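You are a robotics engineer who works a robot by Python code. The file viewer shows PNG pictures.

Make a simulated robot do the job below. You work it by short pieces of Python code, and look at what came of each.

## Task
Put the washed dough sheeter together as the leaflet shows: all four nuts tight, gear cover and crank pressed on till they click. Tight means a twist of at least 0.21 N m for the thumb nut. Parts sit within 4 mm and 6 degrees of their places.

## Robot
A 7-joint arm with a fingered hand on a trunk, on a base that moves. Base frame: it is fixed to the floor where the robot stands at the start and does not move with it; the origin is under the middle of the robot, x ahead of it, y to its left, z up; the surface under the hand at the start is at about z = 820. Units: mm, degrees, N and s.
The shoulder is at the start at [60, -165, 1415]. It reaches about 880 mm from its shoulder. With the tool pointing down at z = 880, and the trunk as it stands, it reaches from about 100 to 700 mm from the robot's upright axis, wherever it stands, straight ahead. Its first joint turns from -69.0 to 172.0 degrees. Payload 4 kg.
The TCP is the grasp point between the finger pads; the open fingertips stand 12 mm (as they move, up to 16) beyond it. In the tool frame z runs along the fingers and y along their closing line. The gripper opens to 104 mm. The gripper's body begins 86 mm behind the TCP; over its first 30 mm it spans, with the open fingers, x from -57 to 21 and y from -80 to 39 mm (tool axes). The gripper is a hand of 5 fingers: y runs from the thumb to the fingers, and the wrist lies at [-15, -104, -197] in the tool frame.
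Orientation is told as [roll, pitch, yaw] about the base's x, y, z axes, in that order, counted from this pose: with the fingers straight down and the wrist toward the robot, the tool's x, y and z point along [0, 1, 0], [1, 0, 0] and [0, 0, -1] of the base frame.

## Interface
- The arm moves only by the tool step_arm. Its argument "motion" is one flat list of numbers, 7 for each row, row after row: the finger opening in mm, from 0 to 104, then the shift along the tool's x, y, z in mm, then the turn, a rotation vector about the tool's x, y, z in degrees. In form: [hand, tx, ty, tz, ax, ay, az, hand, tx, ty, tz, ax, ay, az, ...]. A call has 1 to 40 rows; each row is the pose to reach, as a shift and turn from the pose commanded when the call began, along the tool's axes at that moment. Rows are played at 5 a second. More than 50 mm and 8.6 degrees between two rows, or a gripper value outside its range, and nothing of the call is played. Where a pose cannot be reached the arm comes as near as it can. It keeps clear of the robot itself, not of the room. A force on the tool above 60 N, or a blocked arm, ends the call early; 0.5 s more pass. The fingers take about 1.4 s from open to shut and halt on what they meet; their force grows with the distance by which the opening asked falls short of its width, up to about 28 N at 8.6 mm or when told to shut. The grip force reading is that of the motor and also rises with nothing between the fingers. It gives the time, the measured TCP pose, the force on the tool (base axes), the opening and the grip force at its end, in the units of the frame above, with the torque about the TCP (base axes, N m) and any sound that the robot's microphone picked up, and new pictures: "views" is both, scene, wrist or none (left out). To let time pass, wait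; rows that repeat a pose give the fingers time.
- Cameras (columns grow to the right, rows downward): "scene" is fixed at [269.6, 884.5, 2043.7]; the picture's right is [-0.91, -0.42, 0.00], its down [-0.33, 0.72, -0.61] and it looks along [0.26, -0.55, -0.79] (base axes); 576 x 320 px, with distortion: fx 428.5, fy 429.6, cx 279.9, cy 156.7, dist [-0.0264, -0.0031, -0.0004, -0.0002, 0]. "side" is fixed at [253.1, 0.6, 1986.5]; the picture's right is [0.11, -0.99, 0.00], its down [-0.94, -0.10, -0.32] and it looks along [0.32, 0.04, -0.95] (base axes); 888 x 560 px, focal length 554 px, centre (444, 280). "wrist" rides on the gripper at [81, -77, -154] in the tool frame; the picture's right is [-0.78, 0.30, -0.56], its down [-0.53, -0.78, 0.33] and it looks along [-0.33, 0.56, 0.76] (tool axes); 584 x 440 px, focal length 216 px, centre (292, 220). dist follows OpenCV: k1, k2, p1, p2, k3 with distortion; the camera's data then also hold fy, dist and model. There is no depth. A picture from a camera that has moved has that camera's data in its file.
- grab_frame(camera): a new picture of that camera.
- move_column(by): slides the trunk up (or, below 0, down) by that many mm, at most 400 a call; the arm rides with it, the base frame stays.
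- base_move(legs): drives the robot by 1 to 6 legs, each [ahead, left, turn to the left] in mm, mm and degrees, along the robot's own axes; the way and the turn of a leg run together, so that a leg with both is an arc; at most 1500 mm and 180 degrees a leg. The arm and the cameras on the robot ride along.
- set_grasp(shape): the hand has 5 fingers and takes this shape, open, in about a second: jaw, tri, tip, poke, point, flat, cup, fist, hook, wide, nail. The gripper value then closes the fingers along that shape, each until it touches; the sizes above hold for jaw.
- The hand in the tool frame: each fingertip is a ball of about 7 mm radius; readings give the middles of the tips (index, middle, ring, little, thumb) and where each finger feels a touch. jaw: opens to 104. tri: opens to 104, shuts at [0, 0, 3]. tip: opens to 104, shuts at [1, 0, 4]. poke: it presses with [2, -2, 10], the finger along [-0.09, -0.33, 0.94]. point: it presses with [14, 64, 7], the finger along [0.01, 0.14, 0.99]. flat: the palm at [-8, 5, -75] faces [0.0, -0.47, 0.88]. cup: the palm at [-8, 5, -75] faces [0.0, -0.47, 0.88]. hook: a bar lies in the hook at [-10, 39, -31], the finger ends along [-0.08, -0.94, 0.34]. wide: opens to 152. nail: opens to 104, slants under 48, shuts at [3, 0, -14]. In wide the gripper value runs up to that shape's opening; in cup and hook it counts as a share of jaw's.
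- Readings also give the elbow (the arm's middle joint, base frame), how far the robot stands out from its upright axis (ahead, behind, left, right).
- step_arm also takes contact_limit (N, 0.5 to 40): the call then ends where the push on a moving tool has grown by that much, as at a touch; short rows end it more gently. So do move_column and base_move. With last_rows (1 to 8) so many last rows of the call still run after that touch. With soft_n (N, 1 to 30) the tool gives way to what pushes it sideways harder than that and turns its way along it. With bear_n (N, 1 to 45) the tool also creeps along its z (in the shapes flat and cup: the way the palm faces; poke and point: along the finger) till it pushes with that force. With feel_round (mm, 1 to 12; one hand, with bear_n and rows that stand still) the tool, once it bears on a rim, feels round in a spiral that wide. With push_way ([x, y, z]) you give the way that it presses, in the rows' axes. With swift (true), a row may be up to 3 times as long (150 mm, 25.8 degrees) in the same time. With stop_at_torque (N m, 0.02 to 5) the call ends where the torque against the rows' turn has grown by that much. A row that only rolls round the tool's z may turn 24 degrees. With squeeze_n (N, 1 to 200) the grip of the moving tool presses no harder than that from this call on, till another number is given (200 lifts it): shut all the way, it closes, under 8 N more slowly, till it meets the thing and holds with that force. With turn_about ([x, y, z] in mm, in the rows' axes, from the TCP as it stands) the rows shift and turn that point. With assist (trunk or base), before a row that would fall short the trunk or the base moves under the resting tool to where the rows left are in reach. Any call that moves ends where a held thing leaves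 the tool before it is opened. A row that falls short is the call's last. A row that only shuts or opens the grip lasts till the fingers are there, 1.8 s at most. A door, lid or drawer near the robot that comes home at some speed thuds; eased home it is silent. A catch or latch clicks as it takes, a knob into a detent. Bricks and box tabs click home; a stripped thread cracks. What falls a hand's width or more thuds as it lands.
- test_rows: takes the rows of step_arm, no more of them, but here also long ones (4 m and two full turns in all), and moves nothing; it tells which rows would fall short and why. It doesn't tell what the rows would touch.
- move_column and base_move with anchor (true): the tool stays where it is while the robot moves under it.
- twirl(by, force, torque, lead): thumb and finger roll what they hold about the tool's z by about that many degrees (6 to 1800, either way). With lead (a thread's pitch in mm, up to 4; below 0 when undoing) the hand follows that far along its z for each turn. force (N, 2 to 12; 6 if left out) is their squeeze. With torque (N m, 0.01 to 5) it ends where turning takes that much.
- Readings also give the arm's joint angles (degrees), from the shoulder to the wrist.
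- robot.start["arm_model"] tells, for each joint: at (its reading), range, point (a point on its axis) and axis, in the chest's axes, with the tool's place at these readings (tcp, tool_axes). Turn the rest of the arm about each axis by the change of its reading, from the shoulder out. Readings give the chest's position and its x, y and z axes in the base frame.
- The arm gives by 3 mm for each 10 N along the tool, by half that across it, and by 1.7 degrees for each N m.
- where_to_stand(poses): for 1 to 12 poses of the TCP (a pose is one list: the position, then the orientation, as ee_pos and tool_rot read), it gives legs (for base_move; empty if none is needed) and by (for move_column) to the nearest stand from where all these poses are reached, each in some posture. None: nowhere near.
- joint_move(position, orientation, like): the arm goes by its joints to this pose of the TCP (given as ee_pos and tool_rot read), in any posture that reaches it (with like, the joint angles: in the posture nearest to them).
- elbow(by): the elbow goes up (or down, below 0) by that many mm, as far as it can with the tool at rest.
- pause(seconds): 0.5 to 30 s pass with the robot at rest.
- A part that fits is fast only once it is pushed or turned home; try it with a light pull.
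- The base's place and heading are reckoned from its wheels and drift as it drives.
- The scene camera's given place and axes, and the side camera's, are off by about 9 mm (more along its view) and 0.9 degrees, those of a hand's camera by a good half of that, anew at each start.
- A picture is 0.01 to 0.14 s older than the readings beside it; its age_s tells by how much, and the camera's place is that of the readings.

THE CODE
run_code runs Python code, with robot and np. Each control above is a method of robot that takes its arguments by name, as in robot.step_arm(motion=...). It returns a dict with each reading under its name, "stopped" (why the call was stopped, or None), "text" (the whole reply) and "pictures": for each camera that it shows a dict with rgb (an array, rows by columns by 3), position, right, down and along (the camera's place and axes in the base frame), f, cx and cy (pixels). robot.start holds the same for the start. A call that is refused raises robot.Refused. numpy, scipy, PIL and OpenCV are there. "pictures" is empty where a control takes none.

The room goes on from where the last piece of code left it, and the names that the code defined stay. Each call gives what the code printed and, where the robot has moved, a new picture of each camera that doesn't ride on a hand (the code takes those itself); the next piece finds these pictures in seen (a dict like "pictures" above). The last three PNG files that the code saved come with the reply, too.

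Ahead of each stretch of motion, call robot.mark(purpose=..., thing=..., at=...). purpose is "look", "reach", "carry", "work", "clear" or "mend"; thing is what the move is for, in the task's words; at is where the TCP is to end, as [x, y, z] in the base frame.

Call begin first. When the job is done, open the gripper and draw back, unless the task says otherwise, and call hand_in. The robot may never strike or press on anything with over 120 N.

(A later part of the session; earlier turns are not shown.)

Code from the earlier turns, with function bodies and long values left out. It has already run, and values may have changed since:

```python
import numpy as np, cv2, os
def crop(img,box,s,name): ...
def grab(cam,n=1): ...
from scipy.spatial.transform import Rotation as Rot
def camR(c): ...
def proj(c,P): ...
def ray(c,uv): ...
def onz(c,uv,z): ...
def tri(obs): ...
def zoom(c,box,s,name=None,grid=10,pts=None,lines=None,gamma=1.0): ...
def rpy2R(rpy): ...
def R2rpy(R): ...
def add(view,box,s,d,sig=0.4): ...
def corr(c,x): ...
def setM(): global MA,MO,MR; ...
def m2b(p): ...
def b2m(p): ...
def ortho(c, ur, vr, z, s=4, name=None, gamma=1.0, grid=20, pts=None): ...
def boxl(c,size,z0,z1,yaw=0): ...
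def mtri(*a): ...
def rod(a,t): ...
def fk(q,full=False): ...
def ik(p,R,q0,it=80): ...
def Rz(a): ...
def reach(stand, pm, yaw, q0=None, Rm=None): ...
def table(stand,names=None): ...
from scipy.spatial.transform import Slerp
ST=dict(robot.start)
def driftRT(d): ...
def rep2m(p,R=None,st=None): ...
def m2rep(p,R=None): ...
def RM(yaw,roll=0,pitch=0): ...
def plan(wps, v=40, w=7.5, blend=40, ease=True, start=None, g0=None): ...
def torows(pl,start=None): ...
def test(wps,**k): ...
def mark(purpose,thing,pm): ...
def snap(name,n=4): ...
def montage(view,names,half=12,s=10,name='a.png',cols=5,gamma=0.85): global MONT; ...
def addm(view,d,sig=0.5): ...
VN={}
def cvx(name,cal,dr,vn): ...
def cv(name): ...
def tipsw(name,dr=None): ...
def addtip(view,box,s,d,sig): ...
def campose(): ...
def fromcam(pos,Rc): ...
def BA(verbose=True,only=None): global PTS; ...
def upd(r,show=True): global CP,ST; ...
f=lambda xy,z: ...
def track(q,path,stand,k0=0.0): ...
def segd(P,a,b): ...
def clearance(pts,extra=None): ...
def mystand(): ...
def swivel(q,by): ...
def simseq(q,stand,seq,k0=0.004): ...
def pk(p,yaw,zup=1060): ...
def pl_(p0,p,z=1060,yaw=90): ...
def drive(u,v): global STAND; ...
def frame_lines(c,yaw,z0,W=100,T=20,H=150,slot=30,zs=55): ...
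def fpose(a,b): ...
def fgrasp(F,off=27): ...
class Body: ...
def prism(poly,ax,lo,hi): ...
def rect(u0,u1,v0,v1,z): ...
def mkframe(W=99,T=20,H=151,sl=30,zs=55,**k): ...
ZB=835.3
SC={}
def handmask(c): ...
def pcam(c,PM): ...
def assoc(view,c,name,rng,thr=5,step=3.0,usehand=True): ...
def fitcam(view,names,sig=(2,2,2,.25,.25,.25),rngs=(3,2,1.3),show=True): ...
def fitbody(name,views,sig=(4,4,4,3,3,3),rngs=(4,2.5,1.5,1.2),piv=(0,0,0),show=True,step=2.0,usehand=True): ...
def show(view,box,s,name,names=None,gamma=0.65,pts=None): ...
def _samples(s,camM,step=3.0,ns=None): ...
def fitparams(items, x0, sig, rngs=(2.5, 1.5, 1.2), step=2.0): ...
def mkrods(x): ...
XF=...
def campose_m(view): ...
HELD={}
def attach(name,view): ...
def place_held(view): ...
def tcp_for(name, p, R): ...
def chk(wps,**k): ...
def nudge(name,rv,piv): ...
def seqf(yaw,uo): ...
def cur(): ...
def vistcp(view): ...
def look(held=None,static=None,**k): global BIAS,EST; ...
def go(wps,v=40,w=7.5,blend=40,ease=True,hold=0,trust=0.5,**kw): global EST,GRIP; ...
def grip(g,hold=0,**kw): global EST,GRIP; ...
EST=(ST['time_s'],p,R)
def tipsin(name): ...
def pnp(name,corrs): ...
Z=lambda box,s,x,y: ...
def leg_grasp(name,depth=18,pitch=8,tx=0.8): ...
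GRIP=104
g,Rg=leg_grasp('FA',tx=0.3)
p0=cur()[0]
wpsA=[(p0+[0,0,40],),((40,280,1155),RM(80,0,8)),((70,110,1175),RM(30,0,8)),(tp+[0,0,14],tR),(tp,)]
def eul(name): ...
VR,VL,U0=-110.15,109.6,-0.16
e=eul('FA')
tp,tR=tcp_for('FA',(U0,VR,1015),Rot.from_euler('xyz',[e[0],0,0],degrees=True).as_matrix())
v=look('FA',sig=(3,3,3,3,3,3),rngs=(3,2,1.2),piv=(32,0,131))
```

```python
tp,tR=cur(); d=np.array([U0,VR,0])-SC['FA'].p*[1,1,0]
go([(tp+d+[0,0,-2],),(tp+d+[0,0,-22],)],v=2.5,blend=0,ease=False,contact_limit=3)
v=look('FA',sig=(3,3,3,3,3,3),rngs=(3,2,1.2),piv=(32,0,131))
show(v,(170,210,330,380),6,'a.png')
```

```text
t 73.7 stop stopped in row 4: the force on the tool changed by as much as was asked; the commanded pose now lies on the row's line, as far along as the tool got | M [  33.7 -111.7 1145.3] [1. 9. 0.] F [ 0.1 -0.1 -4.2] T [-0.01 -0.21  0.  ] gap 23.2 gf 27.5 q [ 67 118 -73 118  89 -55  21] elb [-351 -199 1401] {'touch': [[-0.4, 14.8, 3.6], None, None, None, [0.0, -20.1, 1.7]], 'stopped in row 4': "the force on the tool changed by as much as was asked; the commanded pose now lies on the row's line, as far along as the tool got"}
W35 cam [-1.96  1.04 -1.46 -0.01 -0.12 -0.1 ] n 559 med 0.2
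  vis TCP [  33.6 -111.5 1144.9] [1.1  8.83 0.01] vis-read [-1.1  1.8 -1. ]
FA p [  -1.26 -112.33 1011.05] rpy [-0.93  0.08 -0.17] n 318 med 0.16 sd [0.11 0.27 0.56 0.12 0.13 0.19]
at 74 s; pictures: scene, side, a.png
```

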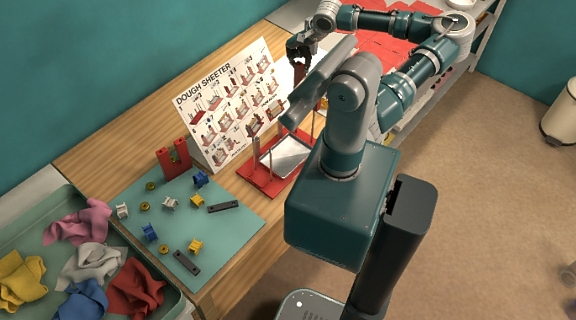

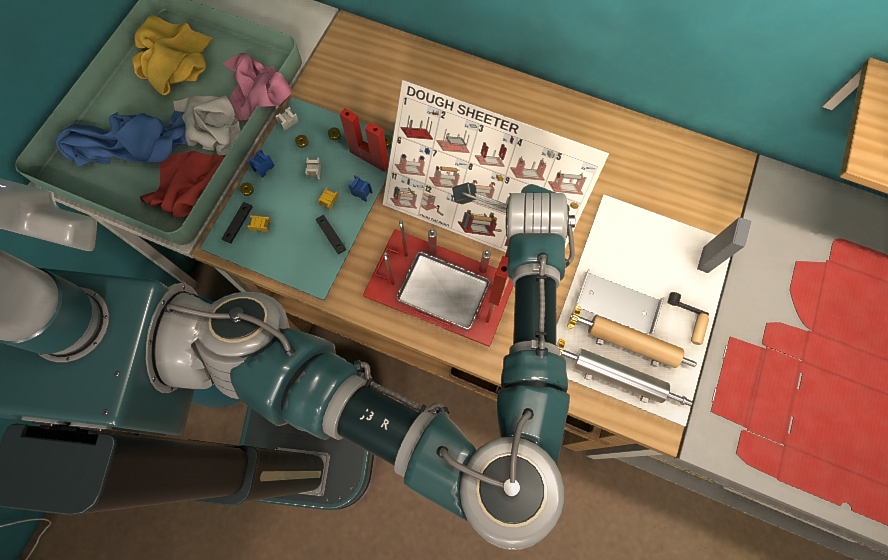

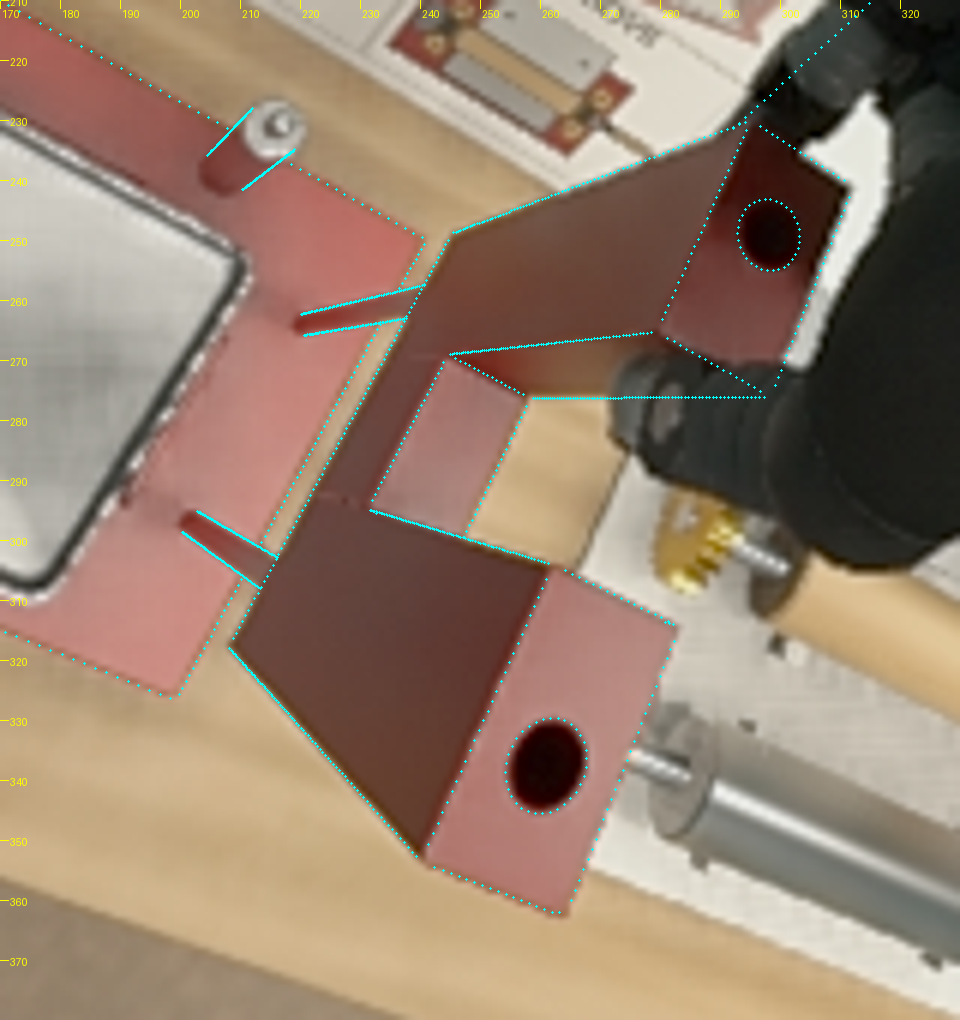

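```python
tp,tR=cur(); d=np.array([U0,VR,0])-SC['FA'].p*[1,1,0]; d[1]-=0.4; print(d)
go([(tp+[0,0,2.0],),(tp+d+[0,0,2.0],)],v=2,blend=0,ease=False,hold=2)
v=look('FA',sig=(3,3,3,3,3,3),rngs=(3,2,1.2),piv=(32,0,131))
```

```text
[1.09557597 1.78232132 0.        ]
t 74.8 stop None | M [  35.7 -110.4 1146.4] [1.  8.9 0. ] F [ 0.4  0.2 -6.3] T [-0.02 -0.21 -0.01] gap 23.1 gf 28.0 q [ 67 118 -73 118  89 -56  21] elb [-348 -198 1397] {'mean force': [0.01, 0.36, -5.79], 'touch': [[-0.3, 15.1, 4.0], None, None, None, [-0.7, -20.9, 1.6]]}
W36 cam [-2.04  1.11 -1.17  0.09  0.04 -0.09] n 563 med 0.19
  vis TCP [  34.6 -110.1 1147.2] [1.08 8.86 0.03] vis-read [-2.1  2.  -0. ]
FA p [-5.20000e-01 -1.09960e+02  1.01322e+03] rpy [-0.5   0.22 -0.22] n 314 med 0.14 sd [0.11 0.27 0.56 0.12 0.13 0.19]
at 75 s; pictures: scene, side
```

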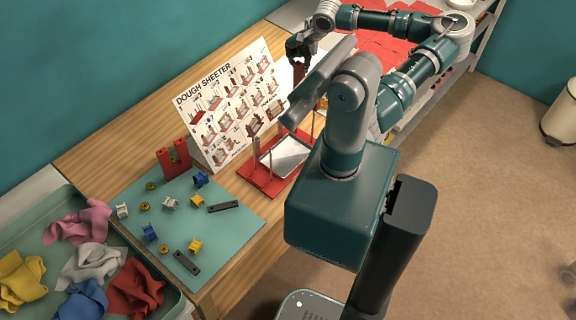

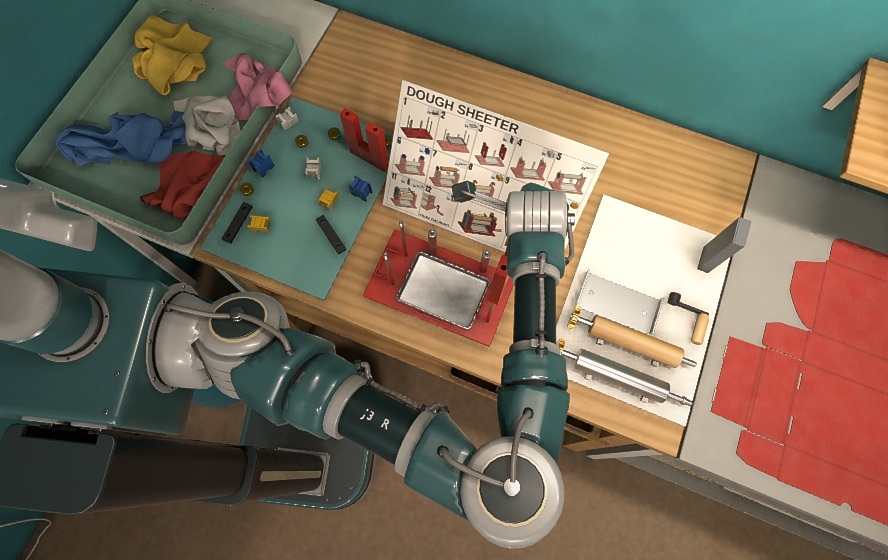

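```python
tp,tR=cur()
go([(tp+[0.3,0.0,-3],),(tp+[0.3,0.3,-25],)],v=3,blend=0,ease=False,contact_limit=4)
v=look('FA',sig=(3,3,3,3,3,3),rngs=(3,2,1.2),piv=(32,0,131))
```

```text
t 77.0 stop None | M [  35.  -108.4 1122. ] [1.1 8.9 0.1] F [ 0.5 -0.5 -6.7] T [ 0.   -0.16 -0.01] gap 22.6 gf 27.9 q [ 66 117 -76 118  86 -51  22] elb [-346 -202 1399] {'touch': [[1.2, 15.9, 4.2], None, None, None, [-1.0, -19.6, 2.2]]}
W37 cam [-1.95  1.34 -1.18  0.05 -0.08 -0.05] n 497 med 0.19
  vis TCP [  35.  -108.7 1122. ] [1.08 8.88 0.05] vis-read [-1.7  1.6 -0.3]
FA p [-1.7000e-01 -1.1007e+02  9.8797e+02] rpy [-0.65  0.24  1.06] n 316 med 0.18 sd [0.11 0.27 0.56 0.13 0.14 0.2 ]
at 77 s; pictures: scene, side
```

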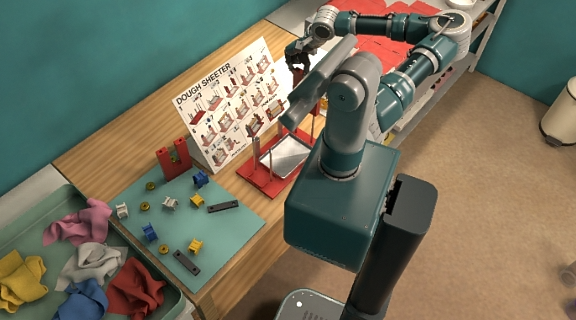

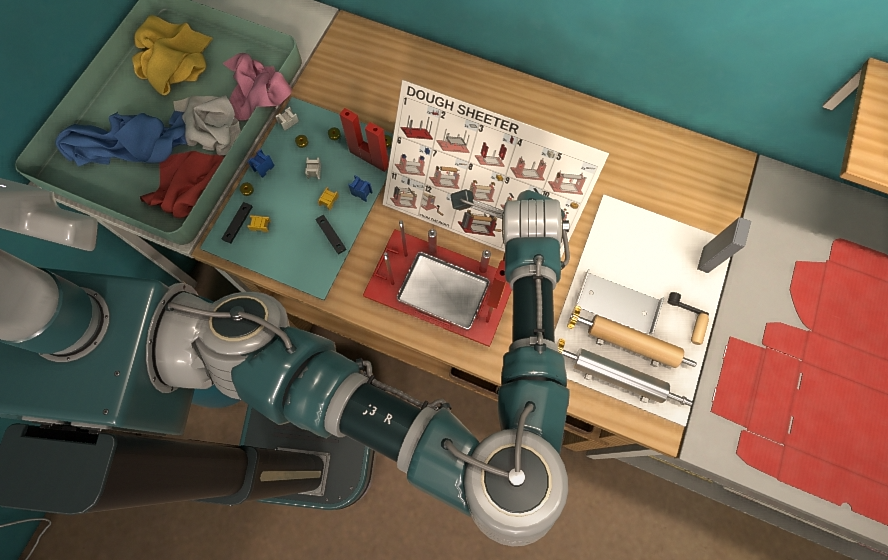

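```python
tp,tR=cur()
go([((34.5,-110.2,1090),),((34.5,-110.3,967),)],v=10,blend=0,ease=False,contact_limit=7)
v=look('FA',sig=(3,3,3,3,3,3),rngs=(3,2,1.2),piv=(32,0,131))
show(v,(130,170,360,400),5,'a.png')
```

```text
t 83.6 stop None | M [  35.6 -110.3  968.7] [1.1 8.8 0.2] F [-0.2 -1.8 -1.2] T [ 0.08 -0.19  0.  ] gap 22.6 gf 27.9 q [ 59 106 -96 110  64 -28  39] elb [-279 -203 1378] {'touch': [[-0.7, 14.9, 4.4], [-2.8, -4.5, -38.9], None, None, [0.5, -19.4, 2.2]]}
W38 cam [-0.79  0.3  -2.36  0.07 -0.11 -0.03] n 321 med 0.26
  vis TCP [  35.7 -110.7  970.3] [1.03 8.75 0.06] vis-read [-1.6  1.4  1.3]
FA p [ 4.0000e-01 -1.1120e+02  8.3593e+02] rpy [-0.6   0.16 -0.13] n 294 med 0.16 sd [0.11 0.25 0.54 0.12 0.14 0.2 ]
at 84 s; pictures: scene, side, a.png
```

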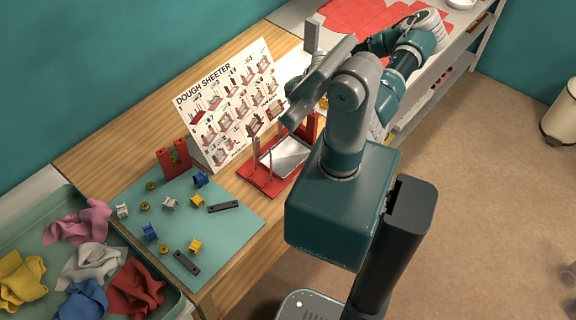

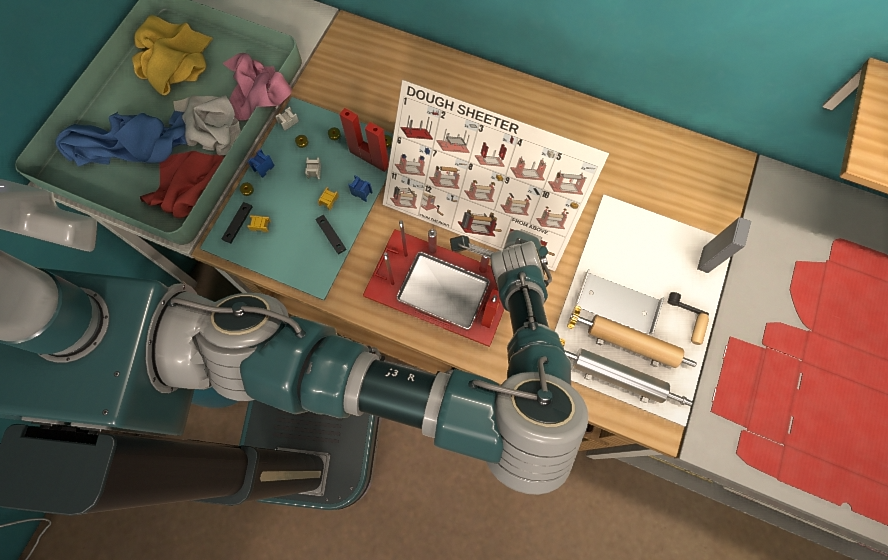

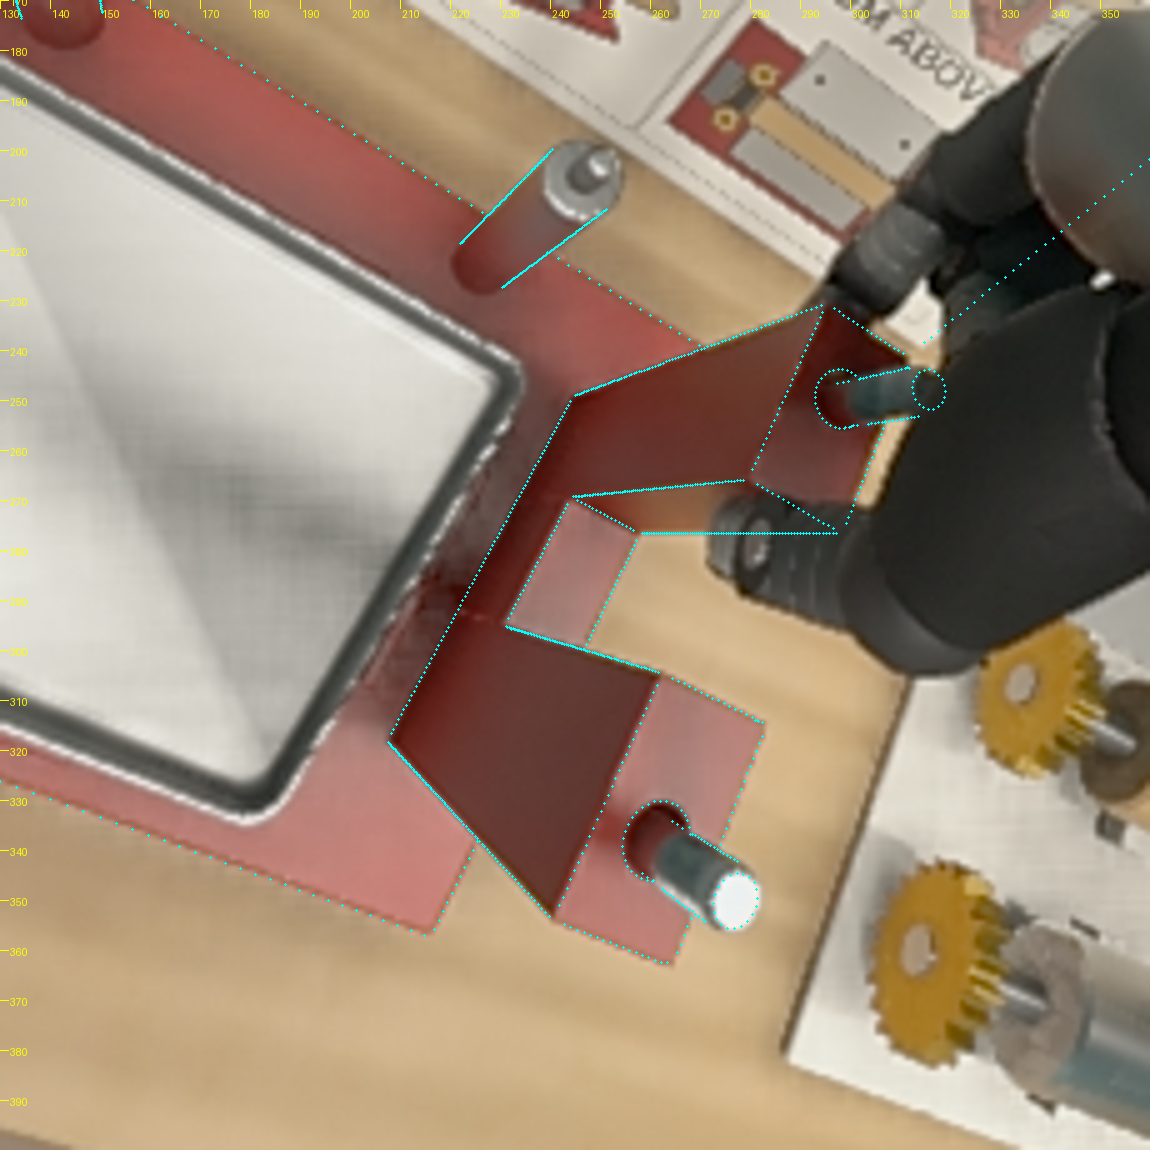

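```python
mark('clear','first side frame',(35,-110,1045))
grip(45)
HELD.clear(); SC['FA'].p=np.array([0,-110.3,ZB]); SC['FA'].R=np.eye(3)
SC['FB']=mkframe(*XF[:5],p=(XF[9],XF[10],828.4),R=Rz(XF[11]))
g,Rg=leg_grasp('FB',tx=0.3); print(g)
p0=cur()[0]
wps=[(p0+[0,0,80],None,45),((90,200,1062),RM(55,0,8),49),(g+[-10,0,70],Rg,49),(g+[0,0,32],Rg,49)]
chk(wps,blend=35)
tpB=np.array([35,109.6,1150.]);RB=RM(1,1,9)
simseq(ST['joint angles'],mystand(),[('B',wps+[(g,)]),('B>L',[(g+[0,0,40],),((150,260,1165),RM(50,0,8)),(tpB+[0,0,20],RB),(tpB,)]),('dn',[(tpB-[0,0,180],)])])
mark('reach','second side frame',g)
go(wps,blend=35)
v=look(); fitbody('FB',[v],sig=(2,2,1,1,1,1),rngs=(3,2,1.2)); tipsin('FB')
show(v,(0,0,584,440),2.4,'a.png')
```

```text
t 85.5 stop None | M [  36.6 -110.1  969.8] [1.2 9.  0.2] F [0.5 0.2 0.5] T [0.   0.03 0.03] gap 44.7 gf 0.2 q [ 59 106 -96 110  64 -28  38] elb [-280 -205 1377] {'mean force': [-0.69, -0.41, -0.33]}
[234.66365769 321.98682269 962.72676514]
rows 18 err 0 clear 52 lim 22 [ 67  35 -73  65  90 -63 -41] | every row is in reach
 B      err    0 clear   33 lim  21 [ 65  34 -73  62  90 -60 -44] [  -7   42 1221]
 B>L    err    0 clear   41 lim   7 [ 73  90 -69 137  69 -80  65] [-196 -188 1344]
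 dn     err    0 clear   76 lim   7 [ 53  83 -85 129  36 -59  80] [-168 -175 1305]
t 90.3 stop None | M [232.9 323.2 993.3] [-0.   7.8 80.2] F [ 0.3  0.8 -0.5] T [ 0.01 -0.01 -0.03] gap 47.9 gf 0.1 q [ 68  36 -75  67  91 -61 -40] elb [  -3   30 1237] {}
W39 cam [ 0.4   0.51  1.08  0.03  0.02 -0.01] n 96 med 0.23
  vis TCP [235.8 321.6 991.9] [-1.000e-02  7.760e+00  8.014e+01] vis-read [ 1.2 -0.  -0.8]
FB p [228.7  288.94 828.69] rpy [ 1.000e-01 -3.000e-02  8.021e+01] n 352 med 0.23 sd [0.27 0.34 0.61 0.16 0.13 0.22]
tips in FB [[63.2, -1.1, 154.7], [36.4, -10.9, 210.9], [34.3, -25.4, 219.0], [33.3, -37.6, 225.9], [1.8, -0.7, 164.6]] touch []
at 90 s; pictures: scene, side, a.png
```

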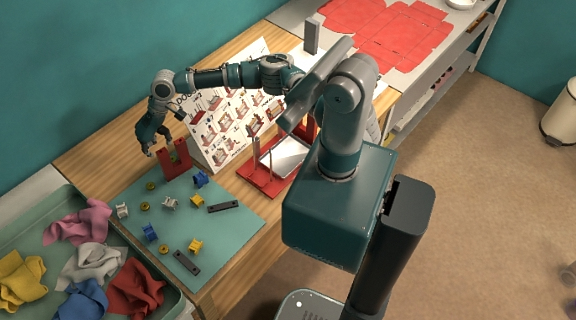

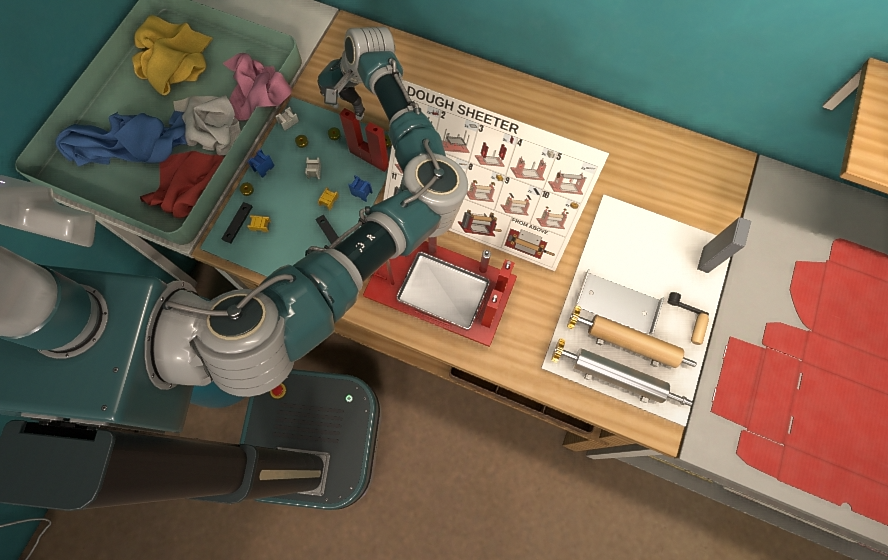

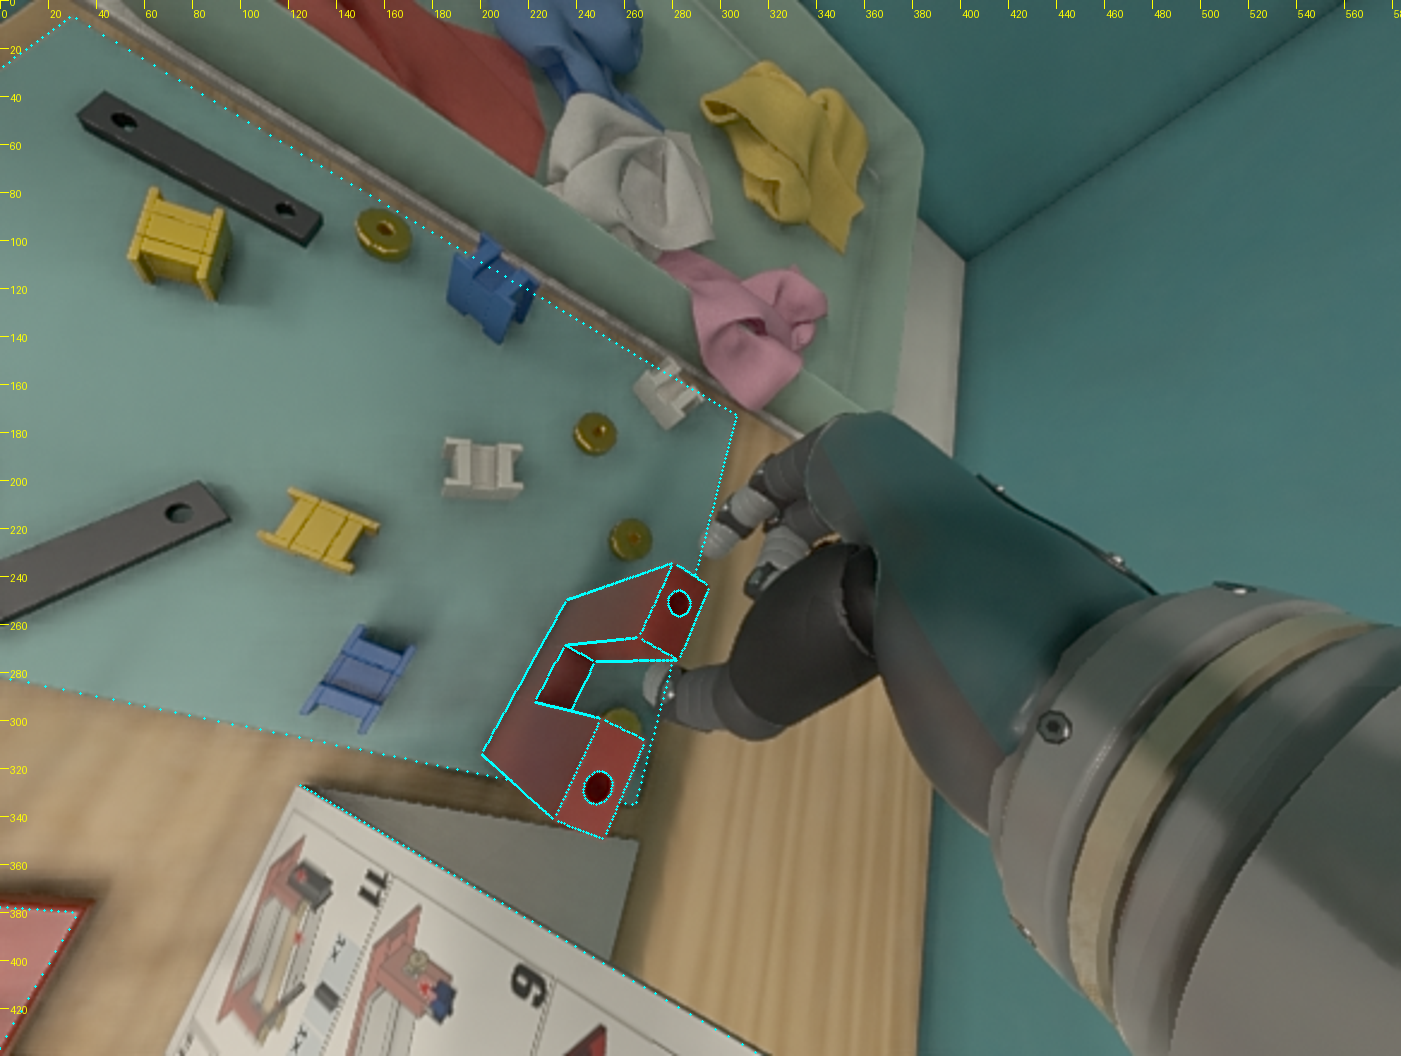

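```python
g,Rg=leg_grasp('FB',depth=17,tx=0.3)
go([(g,Rg,49)],v=12)
grip(0)
v=look(); fitbody('FB',[v]); attach('FB',v); tipsin('FB')
mark('carry','second side frame',(35,110,970))
go([(cur()[0]+[0,0,22],)],v=10)
v=look('FB',sig=(6,6,6,5,5,5),rngs=(6,4,2.5,1.5,1.2),piv=(32,0,131)); tipsin('FB')
e=eul('FB')
if abs(e[0])<3 and abs(e[1])<3 and ST['finger_gap']>20:
    tp,tR=tcp_for('FB',(U0,VL,1022),Rot.from_euler('xyz',[e[0],0,0],degrees=True).as_matrix()); p0=cur()[0]
    wps=[(p0+[0,0,35],),((150,295,1165),RM(52,0,8)),(tp+[0,0,18],tR),(tp,)]
    chk(wps,v=26,w=6,blend=60)
    go(wps,v=26,w=6,blend=60,hold=2)
    v=look('FB',sig=(6,6,6,5,5,5),rngs=(6,4,2.5,1.5,1.2),piv=(32,0,131)); tipsin('FB')
show(v,(60,130,440,440),3.5,'a.png')
```

```text
t 91.5 stop None | M [234.9 322.8 964.2] [-0.3  8.1 80.2] F [0.5 0.9 0.5] T [ 0.   -0.01 -0.01] gap 47.9 gf 0.1 q [ 66  35 -75  65  90 -59 -42] elb [  -4   37 1223] {}
t 93.0 stop None | M [234.3 322.2 964.2] [-0.3  7.9 80. ] F [ 0.2 -0.6  0. ] T [ 0.08 -0.04 -0.02] gap 25.2 gf 28.0 q [ 66  35 -75  65  90 -59 -42] elb [  -5   38 1225] {'mean force': [0.2, 0.02, -0.16], 'touch': [[1.3, 16.1, 2.9], None, None, None, [-0.7, -19.5, 2.4]]}
W40 cam [ 1.36  0.72  1.12  0.07 -0.08 -0.01] n 72 med 0.15
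  vis TCP [236.4 321.6 963.3] [-0.32  7.92 79.98] vis-read [ 2.2  0.  -1.2]
FB p [228.96 288.87 828.71] rpy [-8.000e-02  3.000e-02  8.022e+01] n 310 med 0.21 sd [0.27 0.33 0.6  0.16 0.13 0.21]
tips in FB [[51.2, -0.9, 128.4], [37.6, -11.1, 186.0], [34.6, -27.0, 196.3], [35.6, -37.6, 201.5], [9.7, -1.9, 134.9]] touch [[49.0, -0.8, 129.5], None, None, None, [13.8, -2.6, 134.9]]
t 94.4 stop None | M [235.9 321.7 985.6] [-0.2  8.1 80. ] F [ 0.5 -0.  -6.2] T [ 0.15 -0.01 -0.03] gap 24.1 gf 28.3 q [ 68  36 -75  67  91 -61 -40] elb [  -3   31 1240] {'touch': [[0.9, 15.9, 4.1], None, None, None, [0.3, -19.1, 1.5]]}
W41 cam [ 0.28  0.94  0.42 -0.13 -0.01  0.01] n 86 med 0.24
  vis TCP [235.7 321.7 986.2] [-0.23  7.96 80.11] vis-read [ 1.2  0.3 -0.2]
FB p [229.91 291.02 850.46] rpy [-0.36 -0.94 81.41] n 310 med 0.23 sd [0.32 0.12 0.61 0.17 0.13 0.22]
tips in FB [[51.1, -1.2, 128.7], [40.3, -11.5, 192.7], [39.1, -26.8, 200.8], [38.1, -39.4, 205.3], [9.7, -1.5, 135.9]] touch [[48.6, -1.4, 128.7], None, None, None, [14.4, -1.3, 136.7]]
rows 20 err 0 clear 52 lim 6 [ 77  90 -71 138  69 -83  67] | every row is in reach
t 98.9 stop None | M [  33.5  106.6 1159.8] [-0.6  9.1 -1.2] F [ 0.  -0.4 -5.6] T [-0.03 -0.24 -0.02] gap 23.8 gf 27.8 q [ 79  88 -71 138  70 -85  67] elb [-189 -186 1339] {'mean force': [0.46, 0.11, -6.1], 'touch': [[1.0, 15.5, 3.8], None, None, None, [0.2, -18.1, 2.0]]}
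W42 cam [-2.07  0.95 -1.89  0.03 -0.05 -0.02] n 344 med 0.22
  vis TCP [  30.8  108.7 1160.3] [-0.62  9.08 -1.26] vis-read [-1.5  2.4  0.1]
FB p [  -3.31  105.99 1024.17] rpy [-1.44  0.33  1.11] n 313 med 0.19 sd [0.1  0.28 0.55 0.13 0.13 0.2 ]
tips in FB [[51.9, -1.6, 129.3], [40.0, -11.8, 193.7], [38.4, -27.2, 201.6], [37.2, -39.8, 205.9], [10.1, -0.1, 136.6]] touch [[48.2, -0.9, 130.2], None, None, None, [15.2, -0.5, 137.2]]
at 99 s; pictures: scene, side, a.png
```

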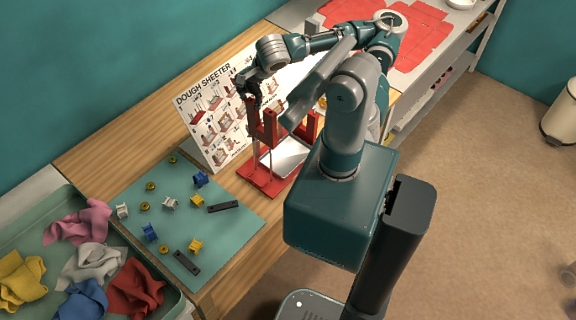

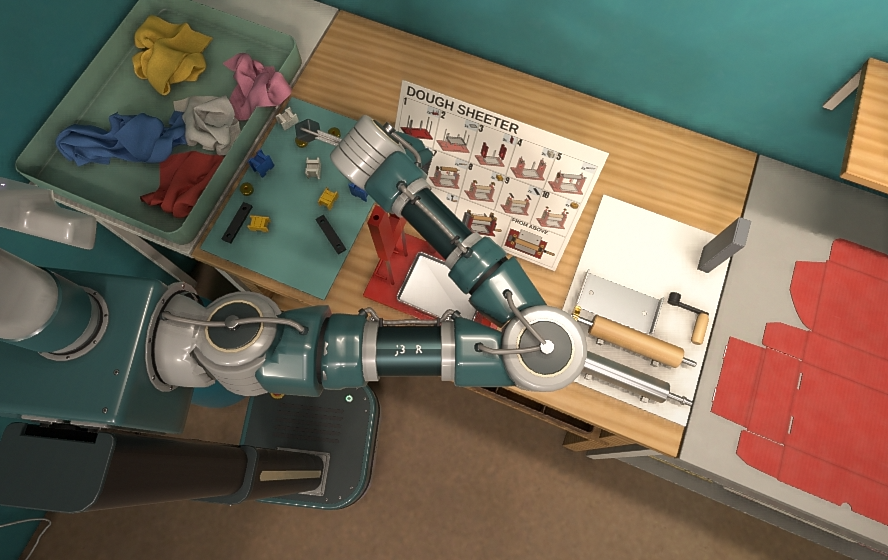

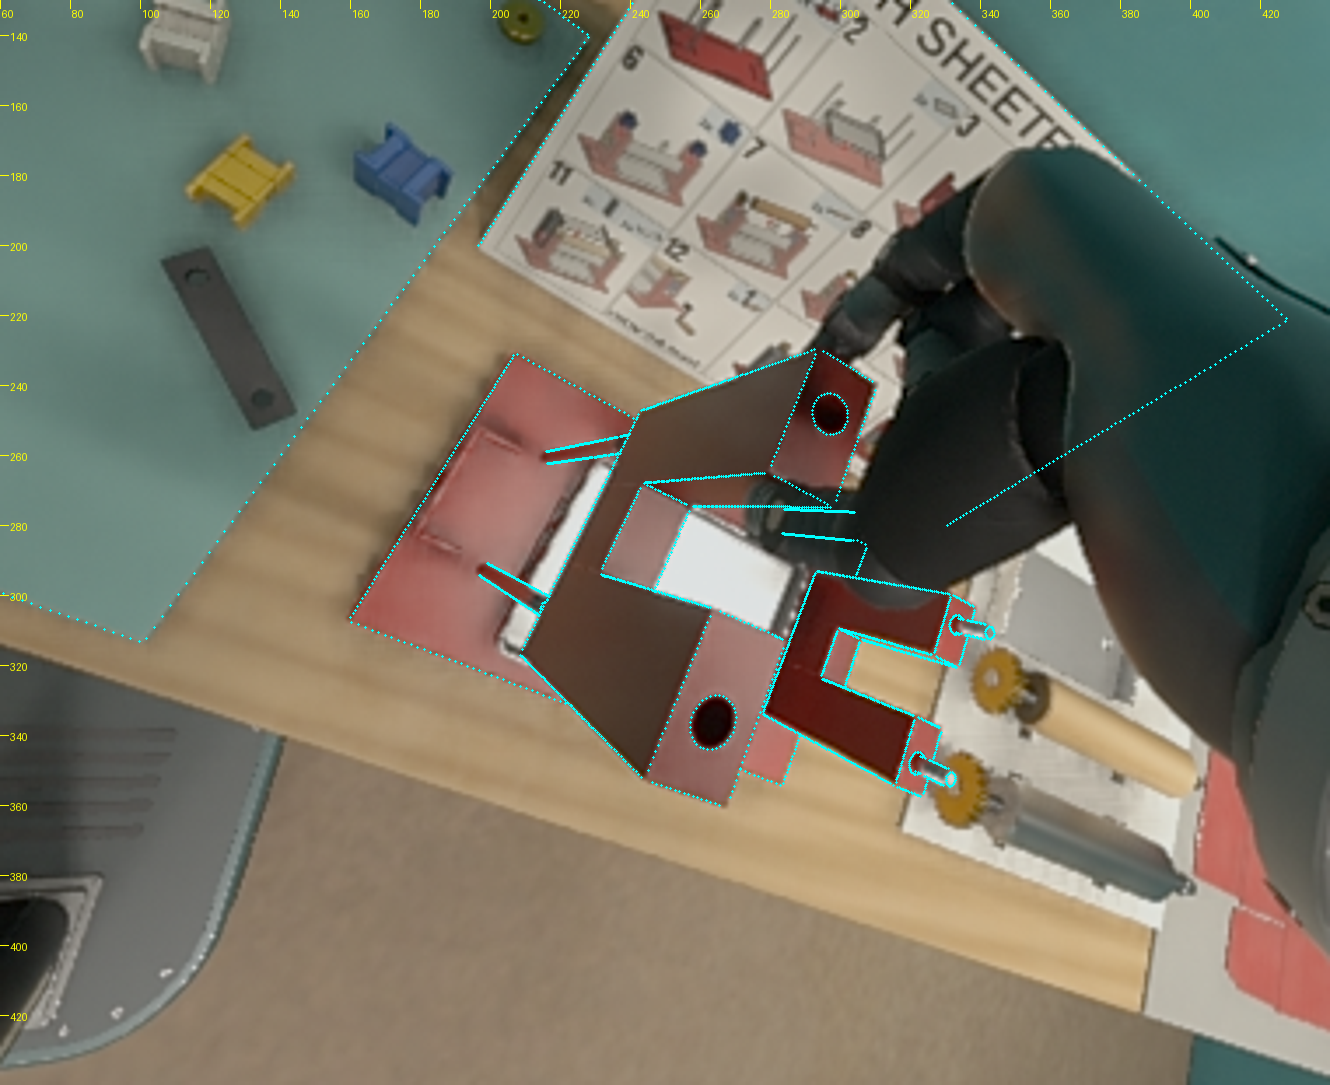

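```python
def holes_err(name,vv):
    b=SC[name]; return [np.round((b.p+b.R@[s*35.9,0,0]-[U0+s*35.85,vv,0])[:2],2) for s in(1,-1)]
for it in range(3):
    e=eul('FB'); tp,tR=tcp_for('FB',(U0,VL,1014.5),Rot.from_euler('xyz',[e[0],0,0],degrees=True).as_matrix())
    go([(tp,tR)],v=4,hold=2)
    v=look('FB',sig=(3,3,3,3,3,3),rngs=(3,2,1.2),piv=(32,0,131)); he=holes_err('FB',VL); print(he)
    if max(np.linalg.norm(h) for h in he)<1.1: break
else: he=None
if he is not None:
    tp,tR=cur(); d=-np.r_[np.mean(he,0),0]*0.6
    r=go([(tp+d+[0,0,-3],),(tp+d+[0,0,-22],)],v=3,blend=0,ease=False,contact_limit=4)
    v=look('FB',sig=(3,3,3,3,3,3),rngs=(3,2,1.2),piv=(32,0,131)); print(holes_err('FB',VL))
```

```text
t 100.4 stop None | M [  35.2  113.  1149. ] [-0.2  9.  -2.1] F [-0.4 -0.5 -6.3] T [-0.02 -0.22 -0.01] gap 23.8 gf 27.4 q [ 78  87 -72 138  67 -84  69] elb [-185 -182 1341] {'mean force': [-0.23, -0.58, -5.84], 'touch': [[0.7, 15.8, 3.7], None, None, None, [-0.2, -19.5, 2.4]]}
W43 cam [-1.12 -0.19 -1.25 -0.05  0.   -0.01] n 314 med 0.21
  vis TCP [  34.6  113.  1149.4] [-0.2   8.92 -2.13] vis-read [-0.9  1.6  0.2]
FB p [8.40000e-01 1.14430e+02 1.01321e+03] rpy [-0.14  0.17 -0.4 ] n 315 med 0.21 sd [0.11 0.29 0.56 0.14 0.15 0.21]
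[array([1.05, 4.58]), array([0.95, 5.08])]
t 101.8 stop None | M [  34.7  107.8 1150.9] [-0.2  8.8 -2.2] F [ 1.4 -0.1 -5.5] T [ 0.   -0.16 -0.01] gap 23.6 gf 28.0 q [ 78  88 -72 138  68 -84  68] elb [-191 -182 1342] {'mean force': [-0.21, -0.22, -6.57], 'touch': [[0.1, 16.1, 3.5], None, None, None, [1.3, -19.1, 2.0]]}
W44 cam [-1.89 -0.08 -1.43  0.03  0.05 -0.06] n 318 med 0.19
  vis TCP [  34.4  108.1 1151. ] [-0.24  8.87 -2.17] vis-read [-1.   1.8  0.2]
FB p [1.00000e+00 1.13540e+02 1.01526e+03] rpy [ 0.43  0.1  -3.77] n 259 med 0.51 sd [0.16 0.4  0.77 0.27 0.2  0.61]
[array([1.13, 1.58]), array([1.18, 6.3 ])]
t 102.8 stop None | M [  32.5  106.9 1150.9] [-0.1  8.3  2. ] F [-0.5  0.9 -5.3] T [ 0.02 -0.22  0.01] gap 23.4 gf 27.2 q [ 77  90 -72 138  68 -81  64] elb [-197 -188 1342] {'mean force': [-0.28, 0.09, -5.94], 'touch': [[0.6, 16.0, 4.0], None, None, None, [-0.1, -19.3, 1.5]]}
W45 cam [-1.82  0.2  -0.68  0.05 -0.14 -0.04] n 322 med 0.21
  vis TCP [  32.6  106.7 1150. ] [-0.23  8.28  1.87] vis-read [-0.8  1.4 -0.8]
FB p [7.6000e-01 1.0770e+02 1.0134e+03] rpy [ 0.35 -0.66  1.73] n 318 med 0.19 sd [0.11 0.27 0.56 0.13 0.14 0.19]
[array([ 0.95, -0.81]), array([ 0.88, -2.98])]
at 103 s; pictures: scene, side
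```

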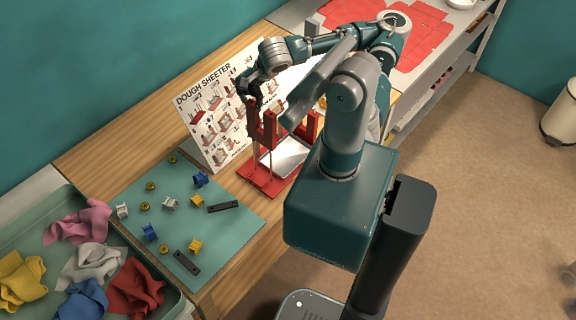

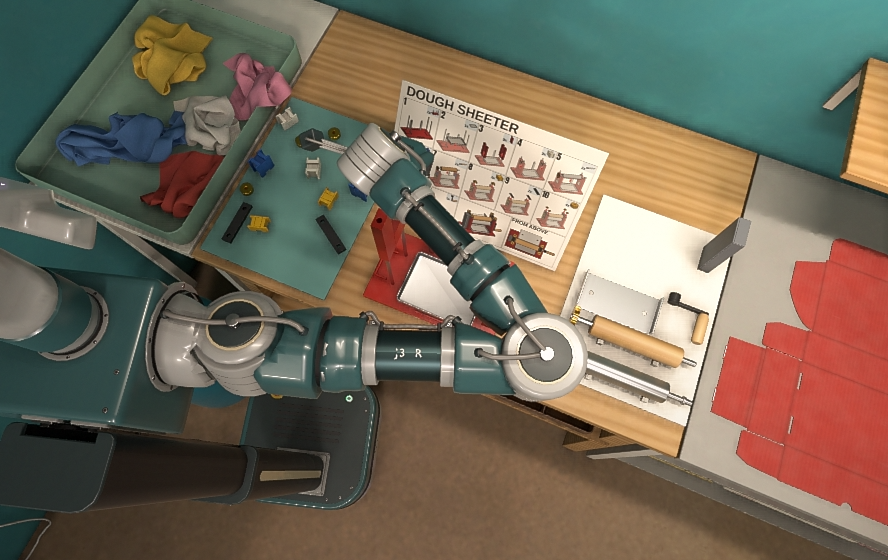

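```python
upd(robot.pause(seconds=1.5))
v=look('FB',sig=(3,3,3,3,3,3),rngs=(4,3,2,1.2),piv=(32,0,131)); print(holes_err('FB',VL))
for i in range(3):
    snap('Wx',1); VN['Wx']=VN[v]; fitbody('FB',['Wx'],sig=(3,3,3,3,3,3),rngs=(3,2,1.2),piv=(32,0,131))
```

```text
t 104.3 stop None | M [  32.2  105.9 1150. ] [-0.5  8.4  1.9] F [-0.4 -0.5 -6.1] T [-0.03 -0.22  0.02] gap 23.4 gf 27.9 q [ 77  90 -72 138  68 -81  64] elb [-196 -188 1340] {'mean force': [-0.23, 0.34, -5.88], 'touch': [[0.0, 15.5, 3.9], None, None, None, [0.5, -18.9, 2.7]]}
W46 cam [-2.57  0.42 -1.44 -0.01 -0.03 -0.06] n 342 med 0.2
  vis TCP [  31.9  106.1 1149.6] [-0.48  8.35  1.86] vis-read [-1.2  1.7 -0.8]
FB p [-1.50000e-01  1.05420e+02  1.01306e+03] rpy [-0.34 -0.59  2.01] n 317 med 0.21 sd [0.11 0.28 0.54 0.13 0.14 0.19]
[array([ 0.03, -2.93]), array([-0.02, -5.44])]
FB p [-1.40000e-01  1.05410e+02  1.01303e+03] rpy [-0.34 -0.6   2.  ] n 316 med 0.21 sd [0.11 0.28 0.54 0.13 0.14 0.19]
FB p [-1.50000e-01  1.05420e+02  1.01308e+03] rpy [-0.35 -0.59  2.  ] n 318 med 0.21 sd [0.11 0.28 0.55 0.13 0.14 0.19]
FB p [-1.50000e-01  1.05410e+02  1.01303e+03] rpy [-0.34 -0.59  2.01] n 318 med 0.21 sd [0.11 0.28 0.55 0.13 0.14 0.19]
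at 104 s; pictures: scene, side
```

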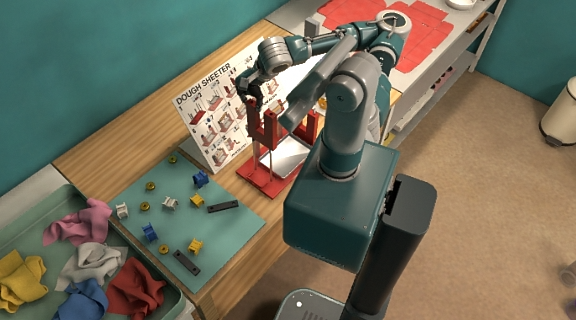

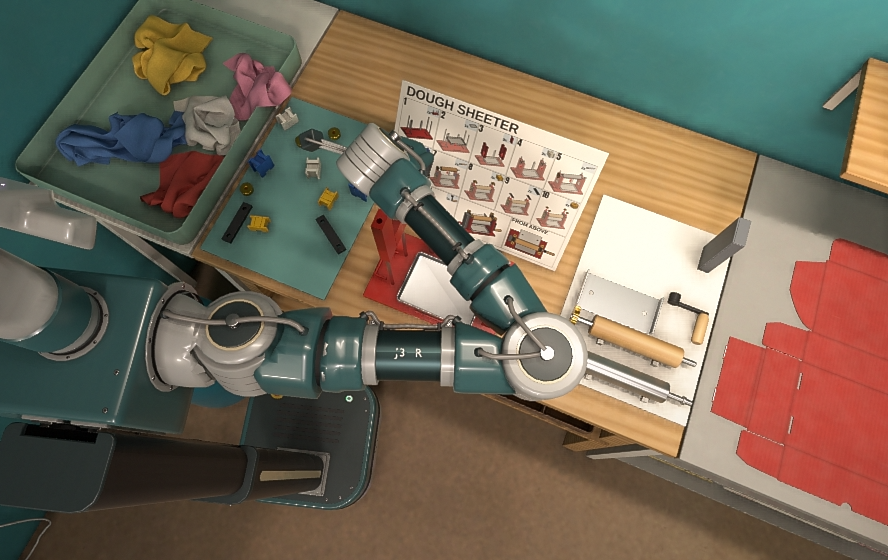

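```python
def slow(tp,tR,n=7,hold=2,**kw):
    global EST
    p0,R0_=cur(); sl=Slerp([0,1],Rot.from_matrix([R0_,tR])); s=(1-np.cos(np.pi*np.arange(1,n+1)/n))/2
    pl=[(p0+(np.array(tp)-p0)*t,sl(min(t,1)).as_matrix(),GRIP) for t in s]; pl+=[pl[-1]]*hold
    return upd(robot.step_arm(motion=torows(pl),**kw))
e=eul('FB'); tp,tR=tcp_for('FB',(U0,VL-0.3,1013.8),Rot.from_euler('xyz',[e[0],0,0],degrees=True).as_matrix())
slow(tp,tR)
v=look('FB',sig=(3,3,3,3,3,3),rngs=(3,2,1.2),piv=(32,0,131)); he=holes_err('FB',VL); print(he)
if max(np.linalg.norm(h) for h in he)<1.3:
    tp,tR=cur(); d=-np.r_[np.mean(he,0),0]*0.5
    r=go([(tp+d+[0,0,-3],),(tp+d+[0,0,-22],)],v=3,blend=0,ease=False,contact_limit=4)
    v=look('FB',sig=(3,3,3,3,3,3),rngs=(3,2,1.2),piv=(32,0,131)); print(holes_err('FB',VL))
```

```text
t 106.5 stop None | M [  33.8  108.5 1150.3] [-0.3  9.1 -0.4] F [-0.1  0.3 -6.6] T [-0.  -0.2  0. ] gap 23.7 gf 28.0 q [ 77  89 -72 138  68 -83  66] elb [-191 -185 1340] {'mean force': [0.48, -0.29, -5.92], 'touch': [[-0.3, 15.7, 3.7], None, None, None, [0.1, -19.4, 1.9]]}
W47 cam [-2.09  0.08 -1.22 -0.01 -0.02 -0.01] n 329 med 0.19
  vis TCP [  34.2  108.5 1150.5] [-0.31  9.07 -0.35] vis-read [-0.7  1.7 -0.5]
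FB p [2.90000e-01 1.08840e+02 1.01447e+03] rpy [-0.4   0.22  0.09] n 316 med 0.2 sd [0.11 0.28 0.55 0.13 0.15 0.19]
[array([ 0.5, -0.7]), array([ 0.4 , -0.82])]
t 107.8 stop stopped in row 4: the force on the tool changed by as much as was asked; the commanded pose now lies on the row's line, as far along as the tool got | M [  32.9  110.2 1146.5] [-0.3  9.1 -0.4] F [-0.4  0.1 -5.2] T [ 0.01 -0.24  0.01] gap 23.7 gf 28.3 q [ 77  89 -72 138  68 -82  67] elb [-191 -185 1340] {'touch': [[0.5, 15.9, 3.4], None, None, None, [-0.6, -19.8, 1.8]], 'stopped in row 4': "the force on the tool changed by as much as was asked; the commanded pose now lies on the row's line, as far along as the tool got"}
W48 cam [-0.7   0.49 -1.78  0.09  0.    0.06] n 319 med 0.19
  vis TCP [  32.8  109.  1147. ] [-0.31  9.1  -0.36] vis-read [-0.9  0.5 -0.1]
FB p [  -1.41  107.22 1011.09] rpy [-0.49  0.51  3.24] n 316 med 0.21 sd [0.11 0.29 0.56 0.13 0.15 0.2 ]
[array([-1.26, -0.35]), array([-1.24, -4.41])]
at 108 s; pictures: scene, side
```

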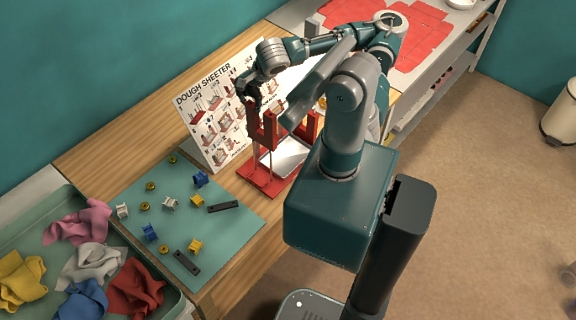

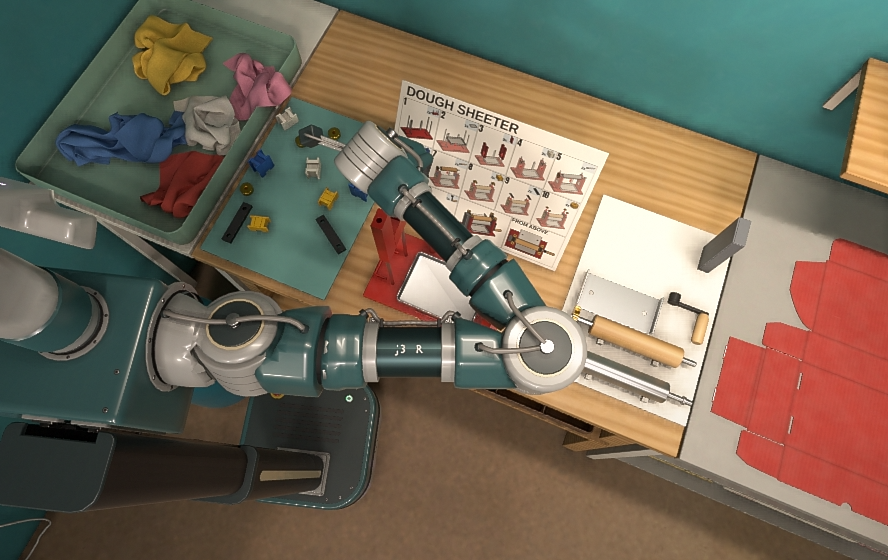

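```python
def pose_backhole(zb,pitch,yaw,roll):
    R=Rot.from_euler('xyz',[roll,pitch,yaw],degrees=True).as_matrix(); return np.array([U0+35.85,VL,zb])-R@[35.9,0,0],R
e=eul('FB')
a=tcp_for('FB',*pose_backhole(1011.8,0.8,2.5,e[0])); b_=tcp_for('FB',*pose_backhole(1007.5,3.6,0.8,e[0]))
go([a,b_],v=1.5,w=0.7,blend=0,ease=False,hold=2,contact_limit=5)
v=look('FB',sig=(3,3,3,3,3,3),rngs=(4,3,2,1.2),piv=(32,0,131)); he=holes_err('FB',VL); print(he,[np.round((SC['FB'].p+SC['FB'].R@[s*35.9,0,0])[2],1) for s in(1,-1)])
```

```text
t 109.8 stop None | M [  42.5  108.1 1142.3] [-0.6 12.1 -2.4] F [ 1.9  0.3 -3.2] T [ 0.01 -0.14 -0.02] gap 23.7 gf 27.9 q [ 76  86 -72 134  69 -85  67] elb [-176 -179 1336] {'mean force': [1.07, -0.14, -3.62], 'touch': [[0.9, 16.4, 3.8], None, None, None, [2.4, -19.4, 1.7]]}
W49 cam [-2.08 -0.04 -1.71  0.02  0.06 -0.11] n 324 med 0.18
  vis TCP [  42.   109.1 1142.5] [-0.57 12.04 -2.5 ] vis-read [-1.4  1.9 -0.1]
FB p [-1.20000e-01  1.12050e+02  1.00872e+03] rpy [-0.54  3.9  -2.53] n 293 med 0.21 sd [0.1  0.27 0.55 0.16 0.13 0.25]
[array([-0.02,  0.87]), array([0.11, 4.03])] [np.float64(1006.3), np.float64(1011.2)]
at 110 s; pictures: scene, side
```

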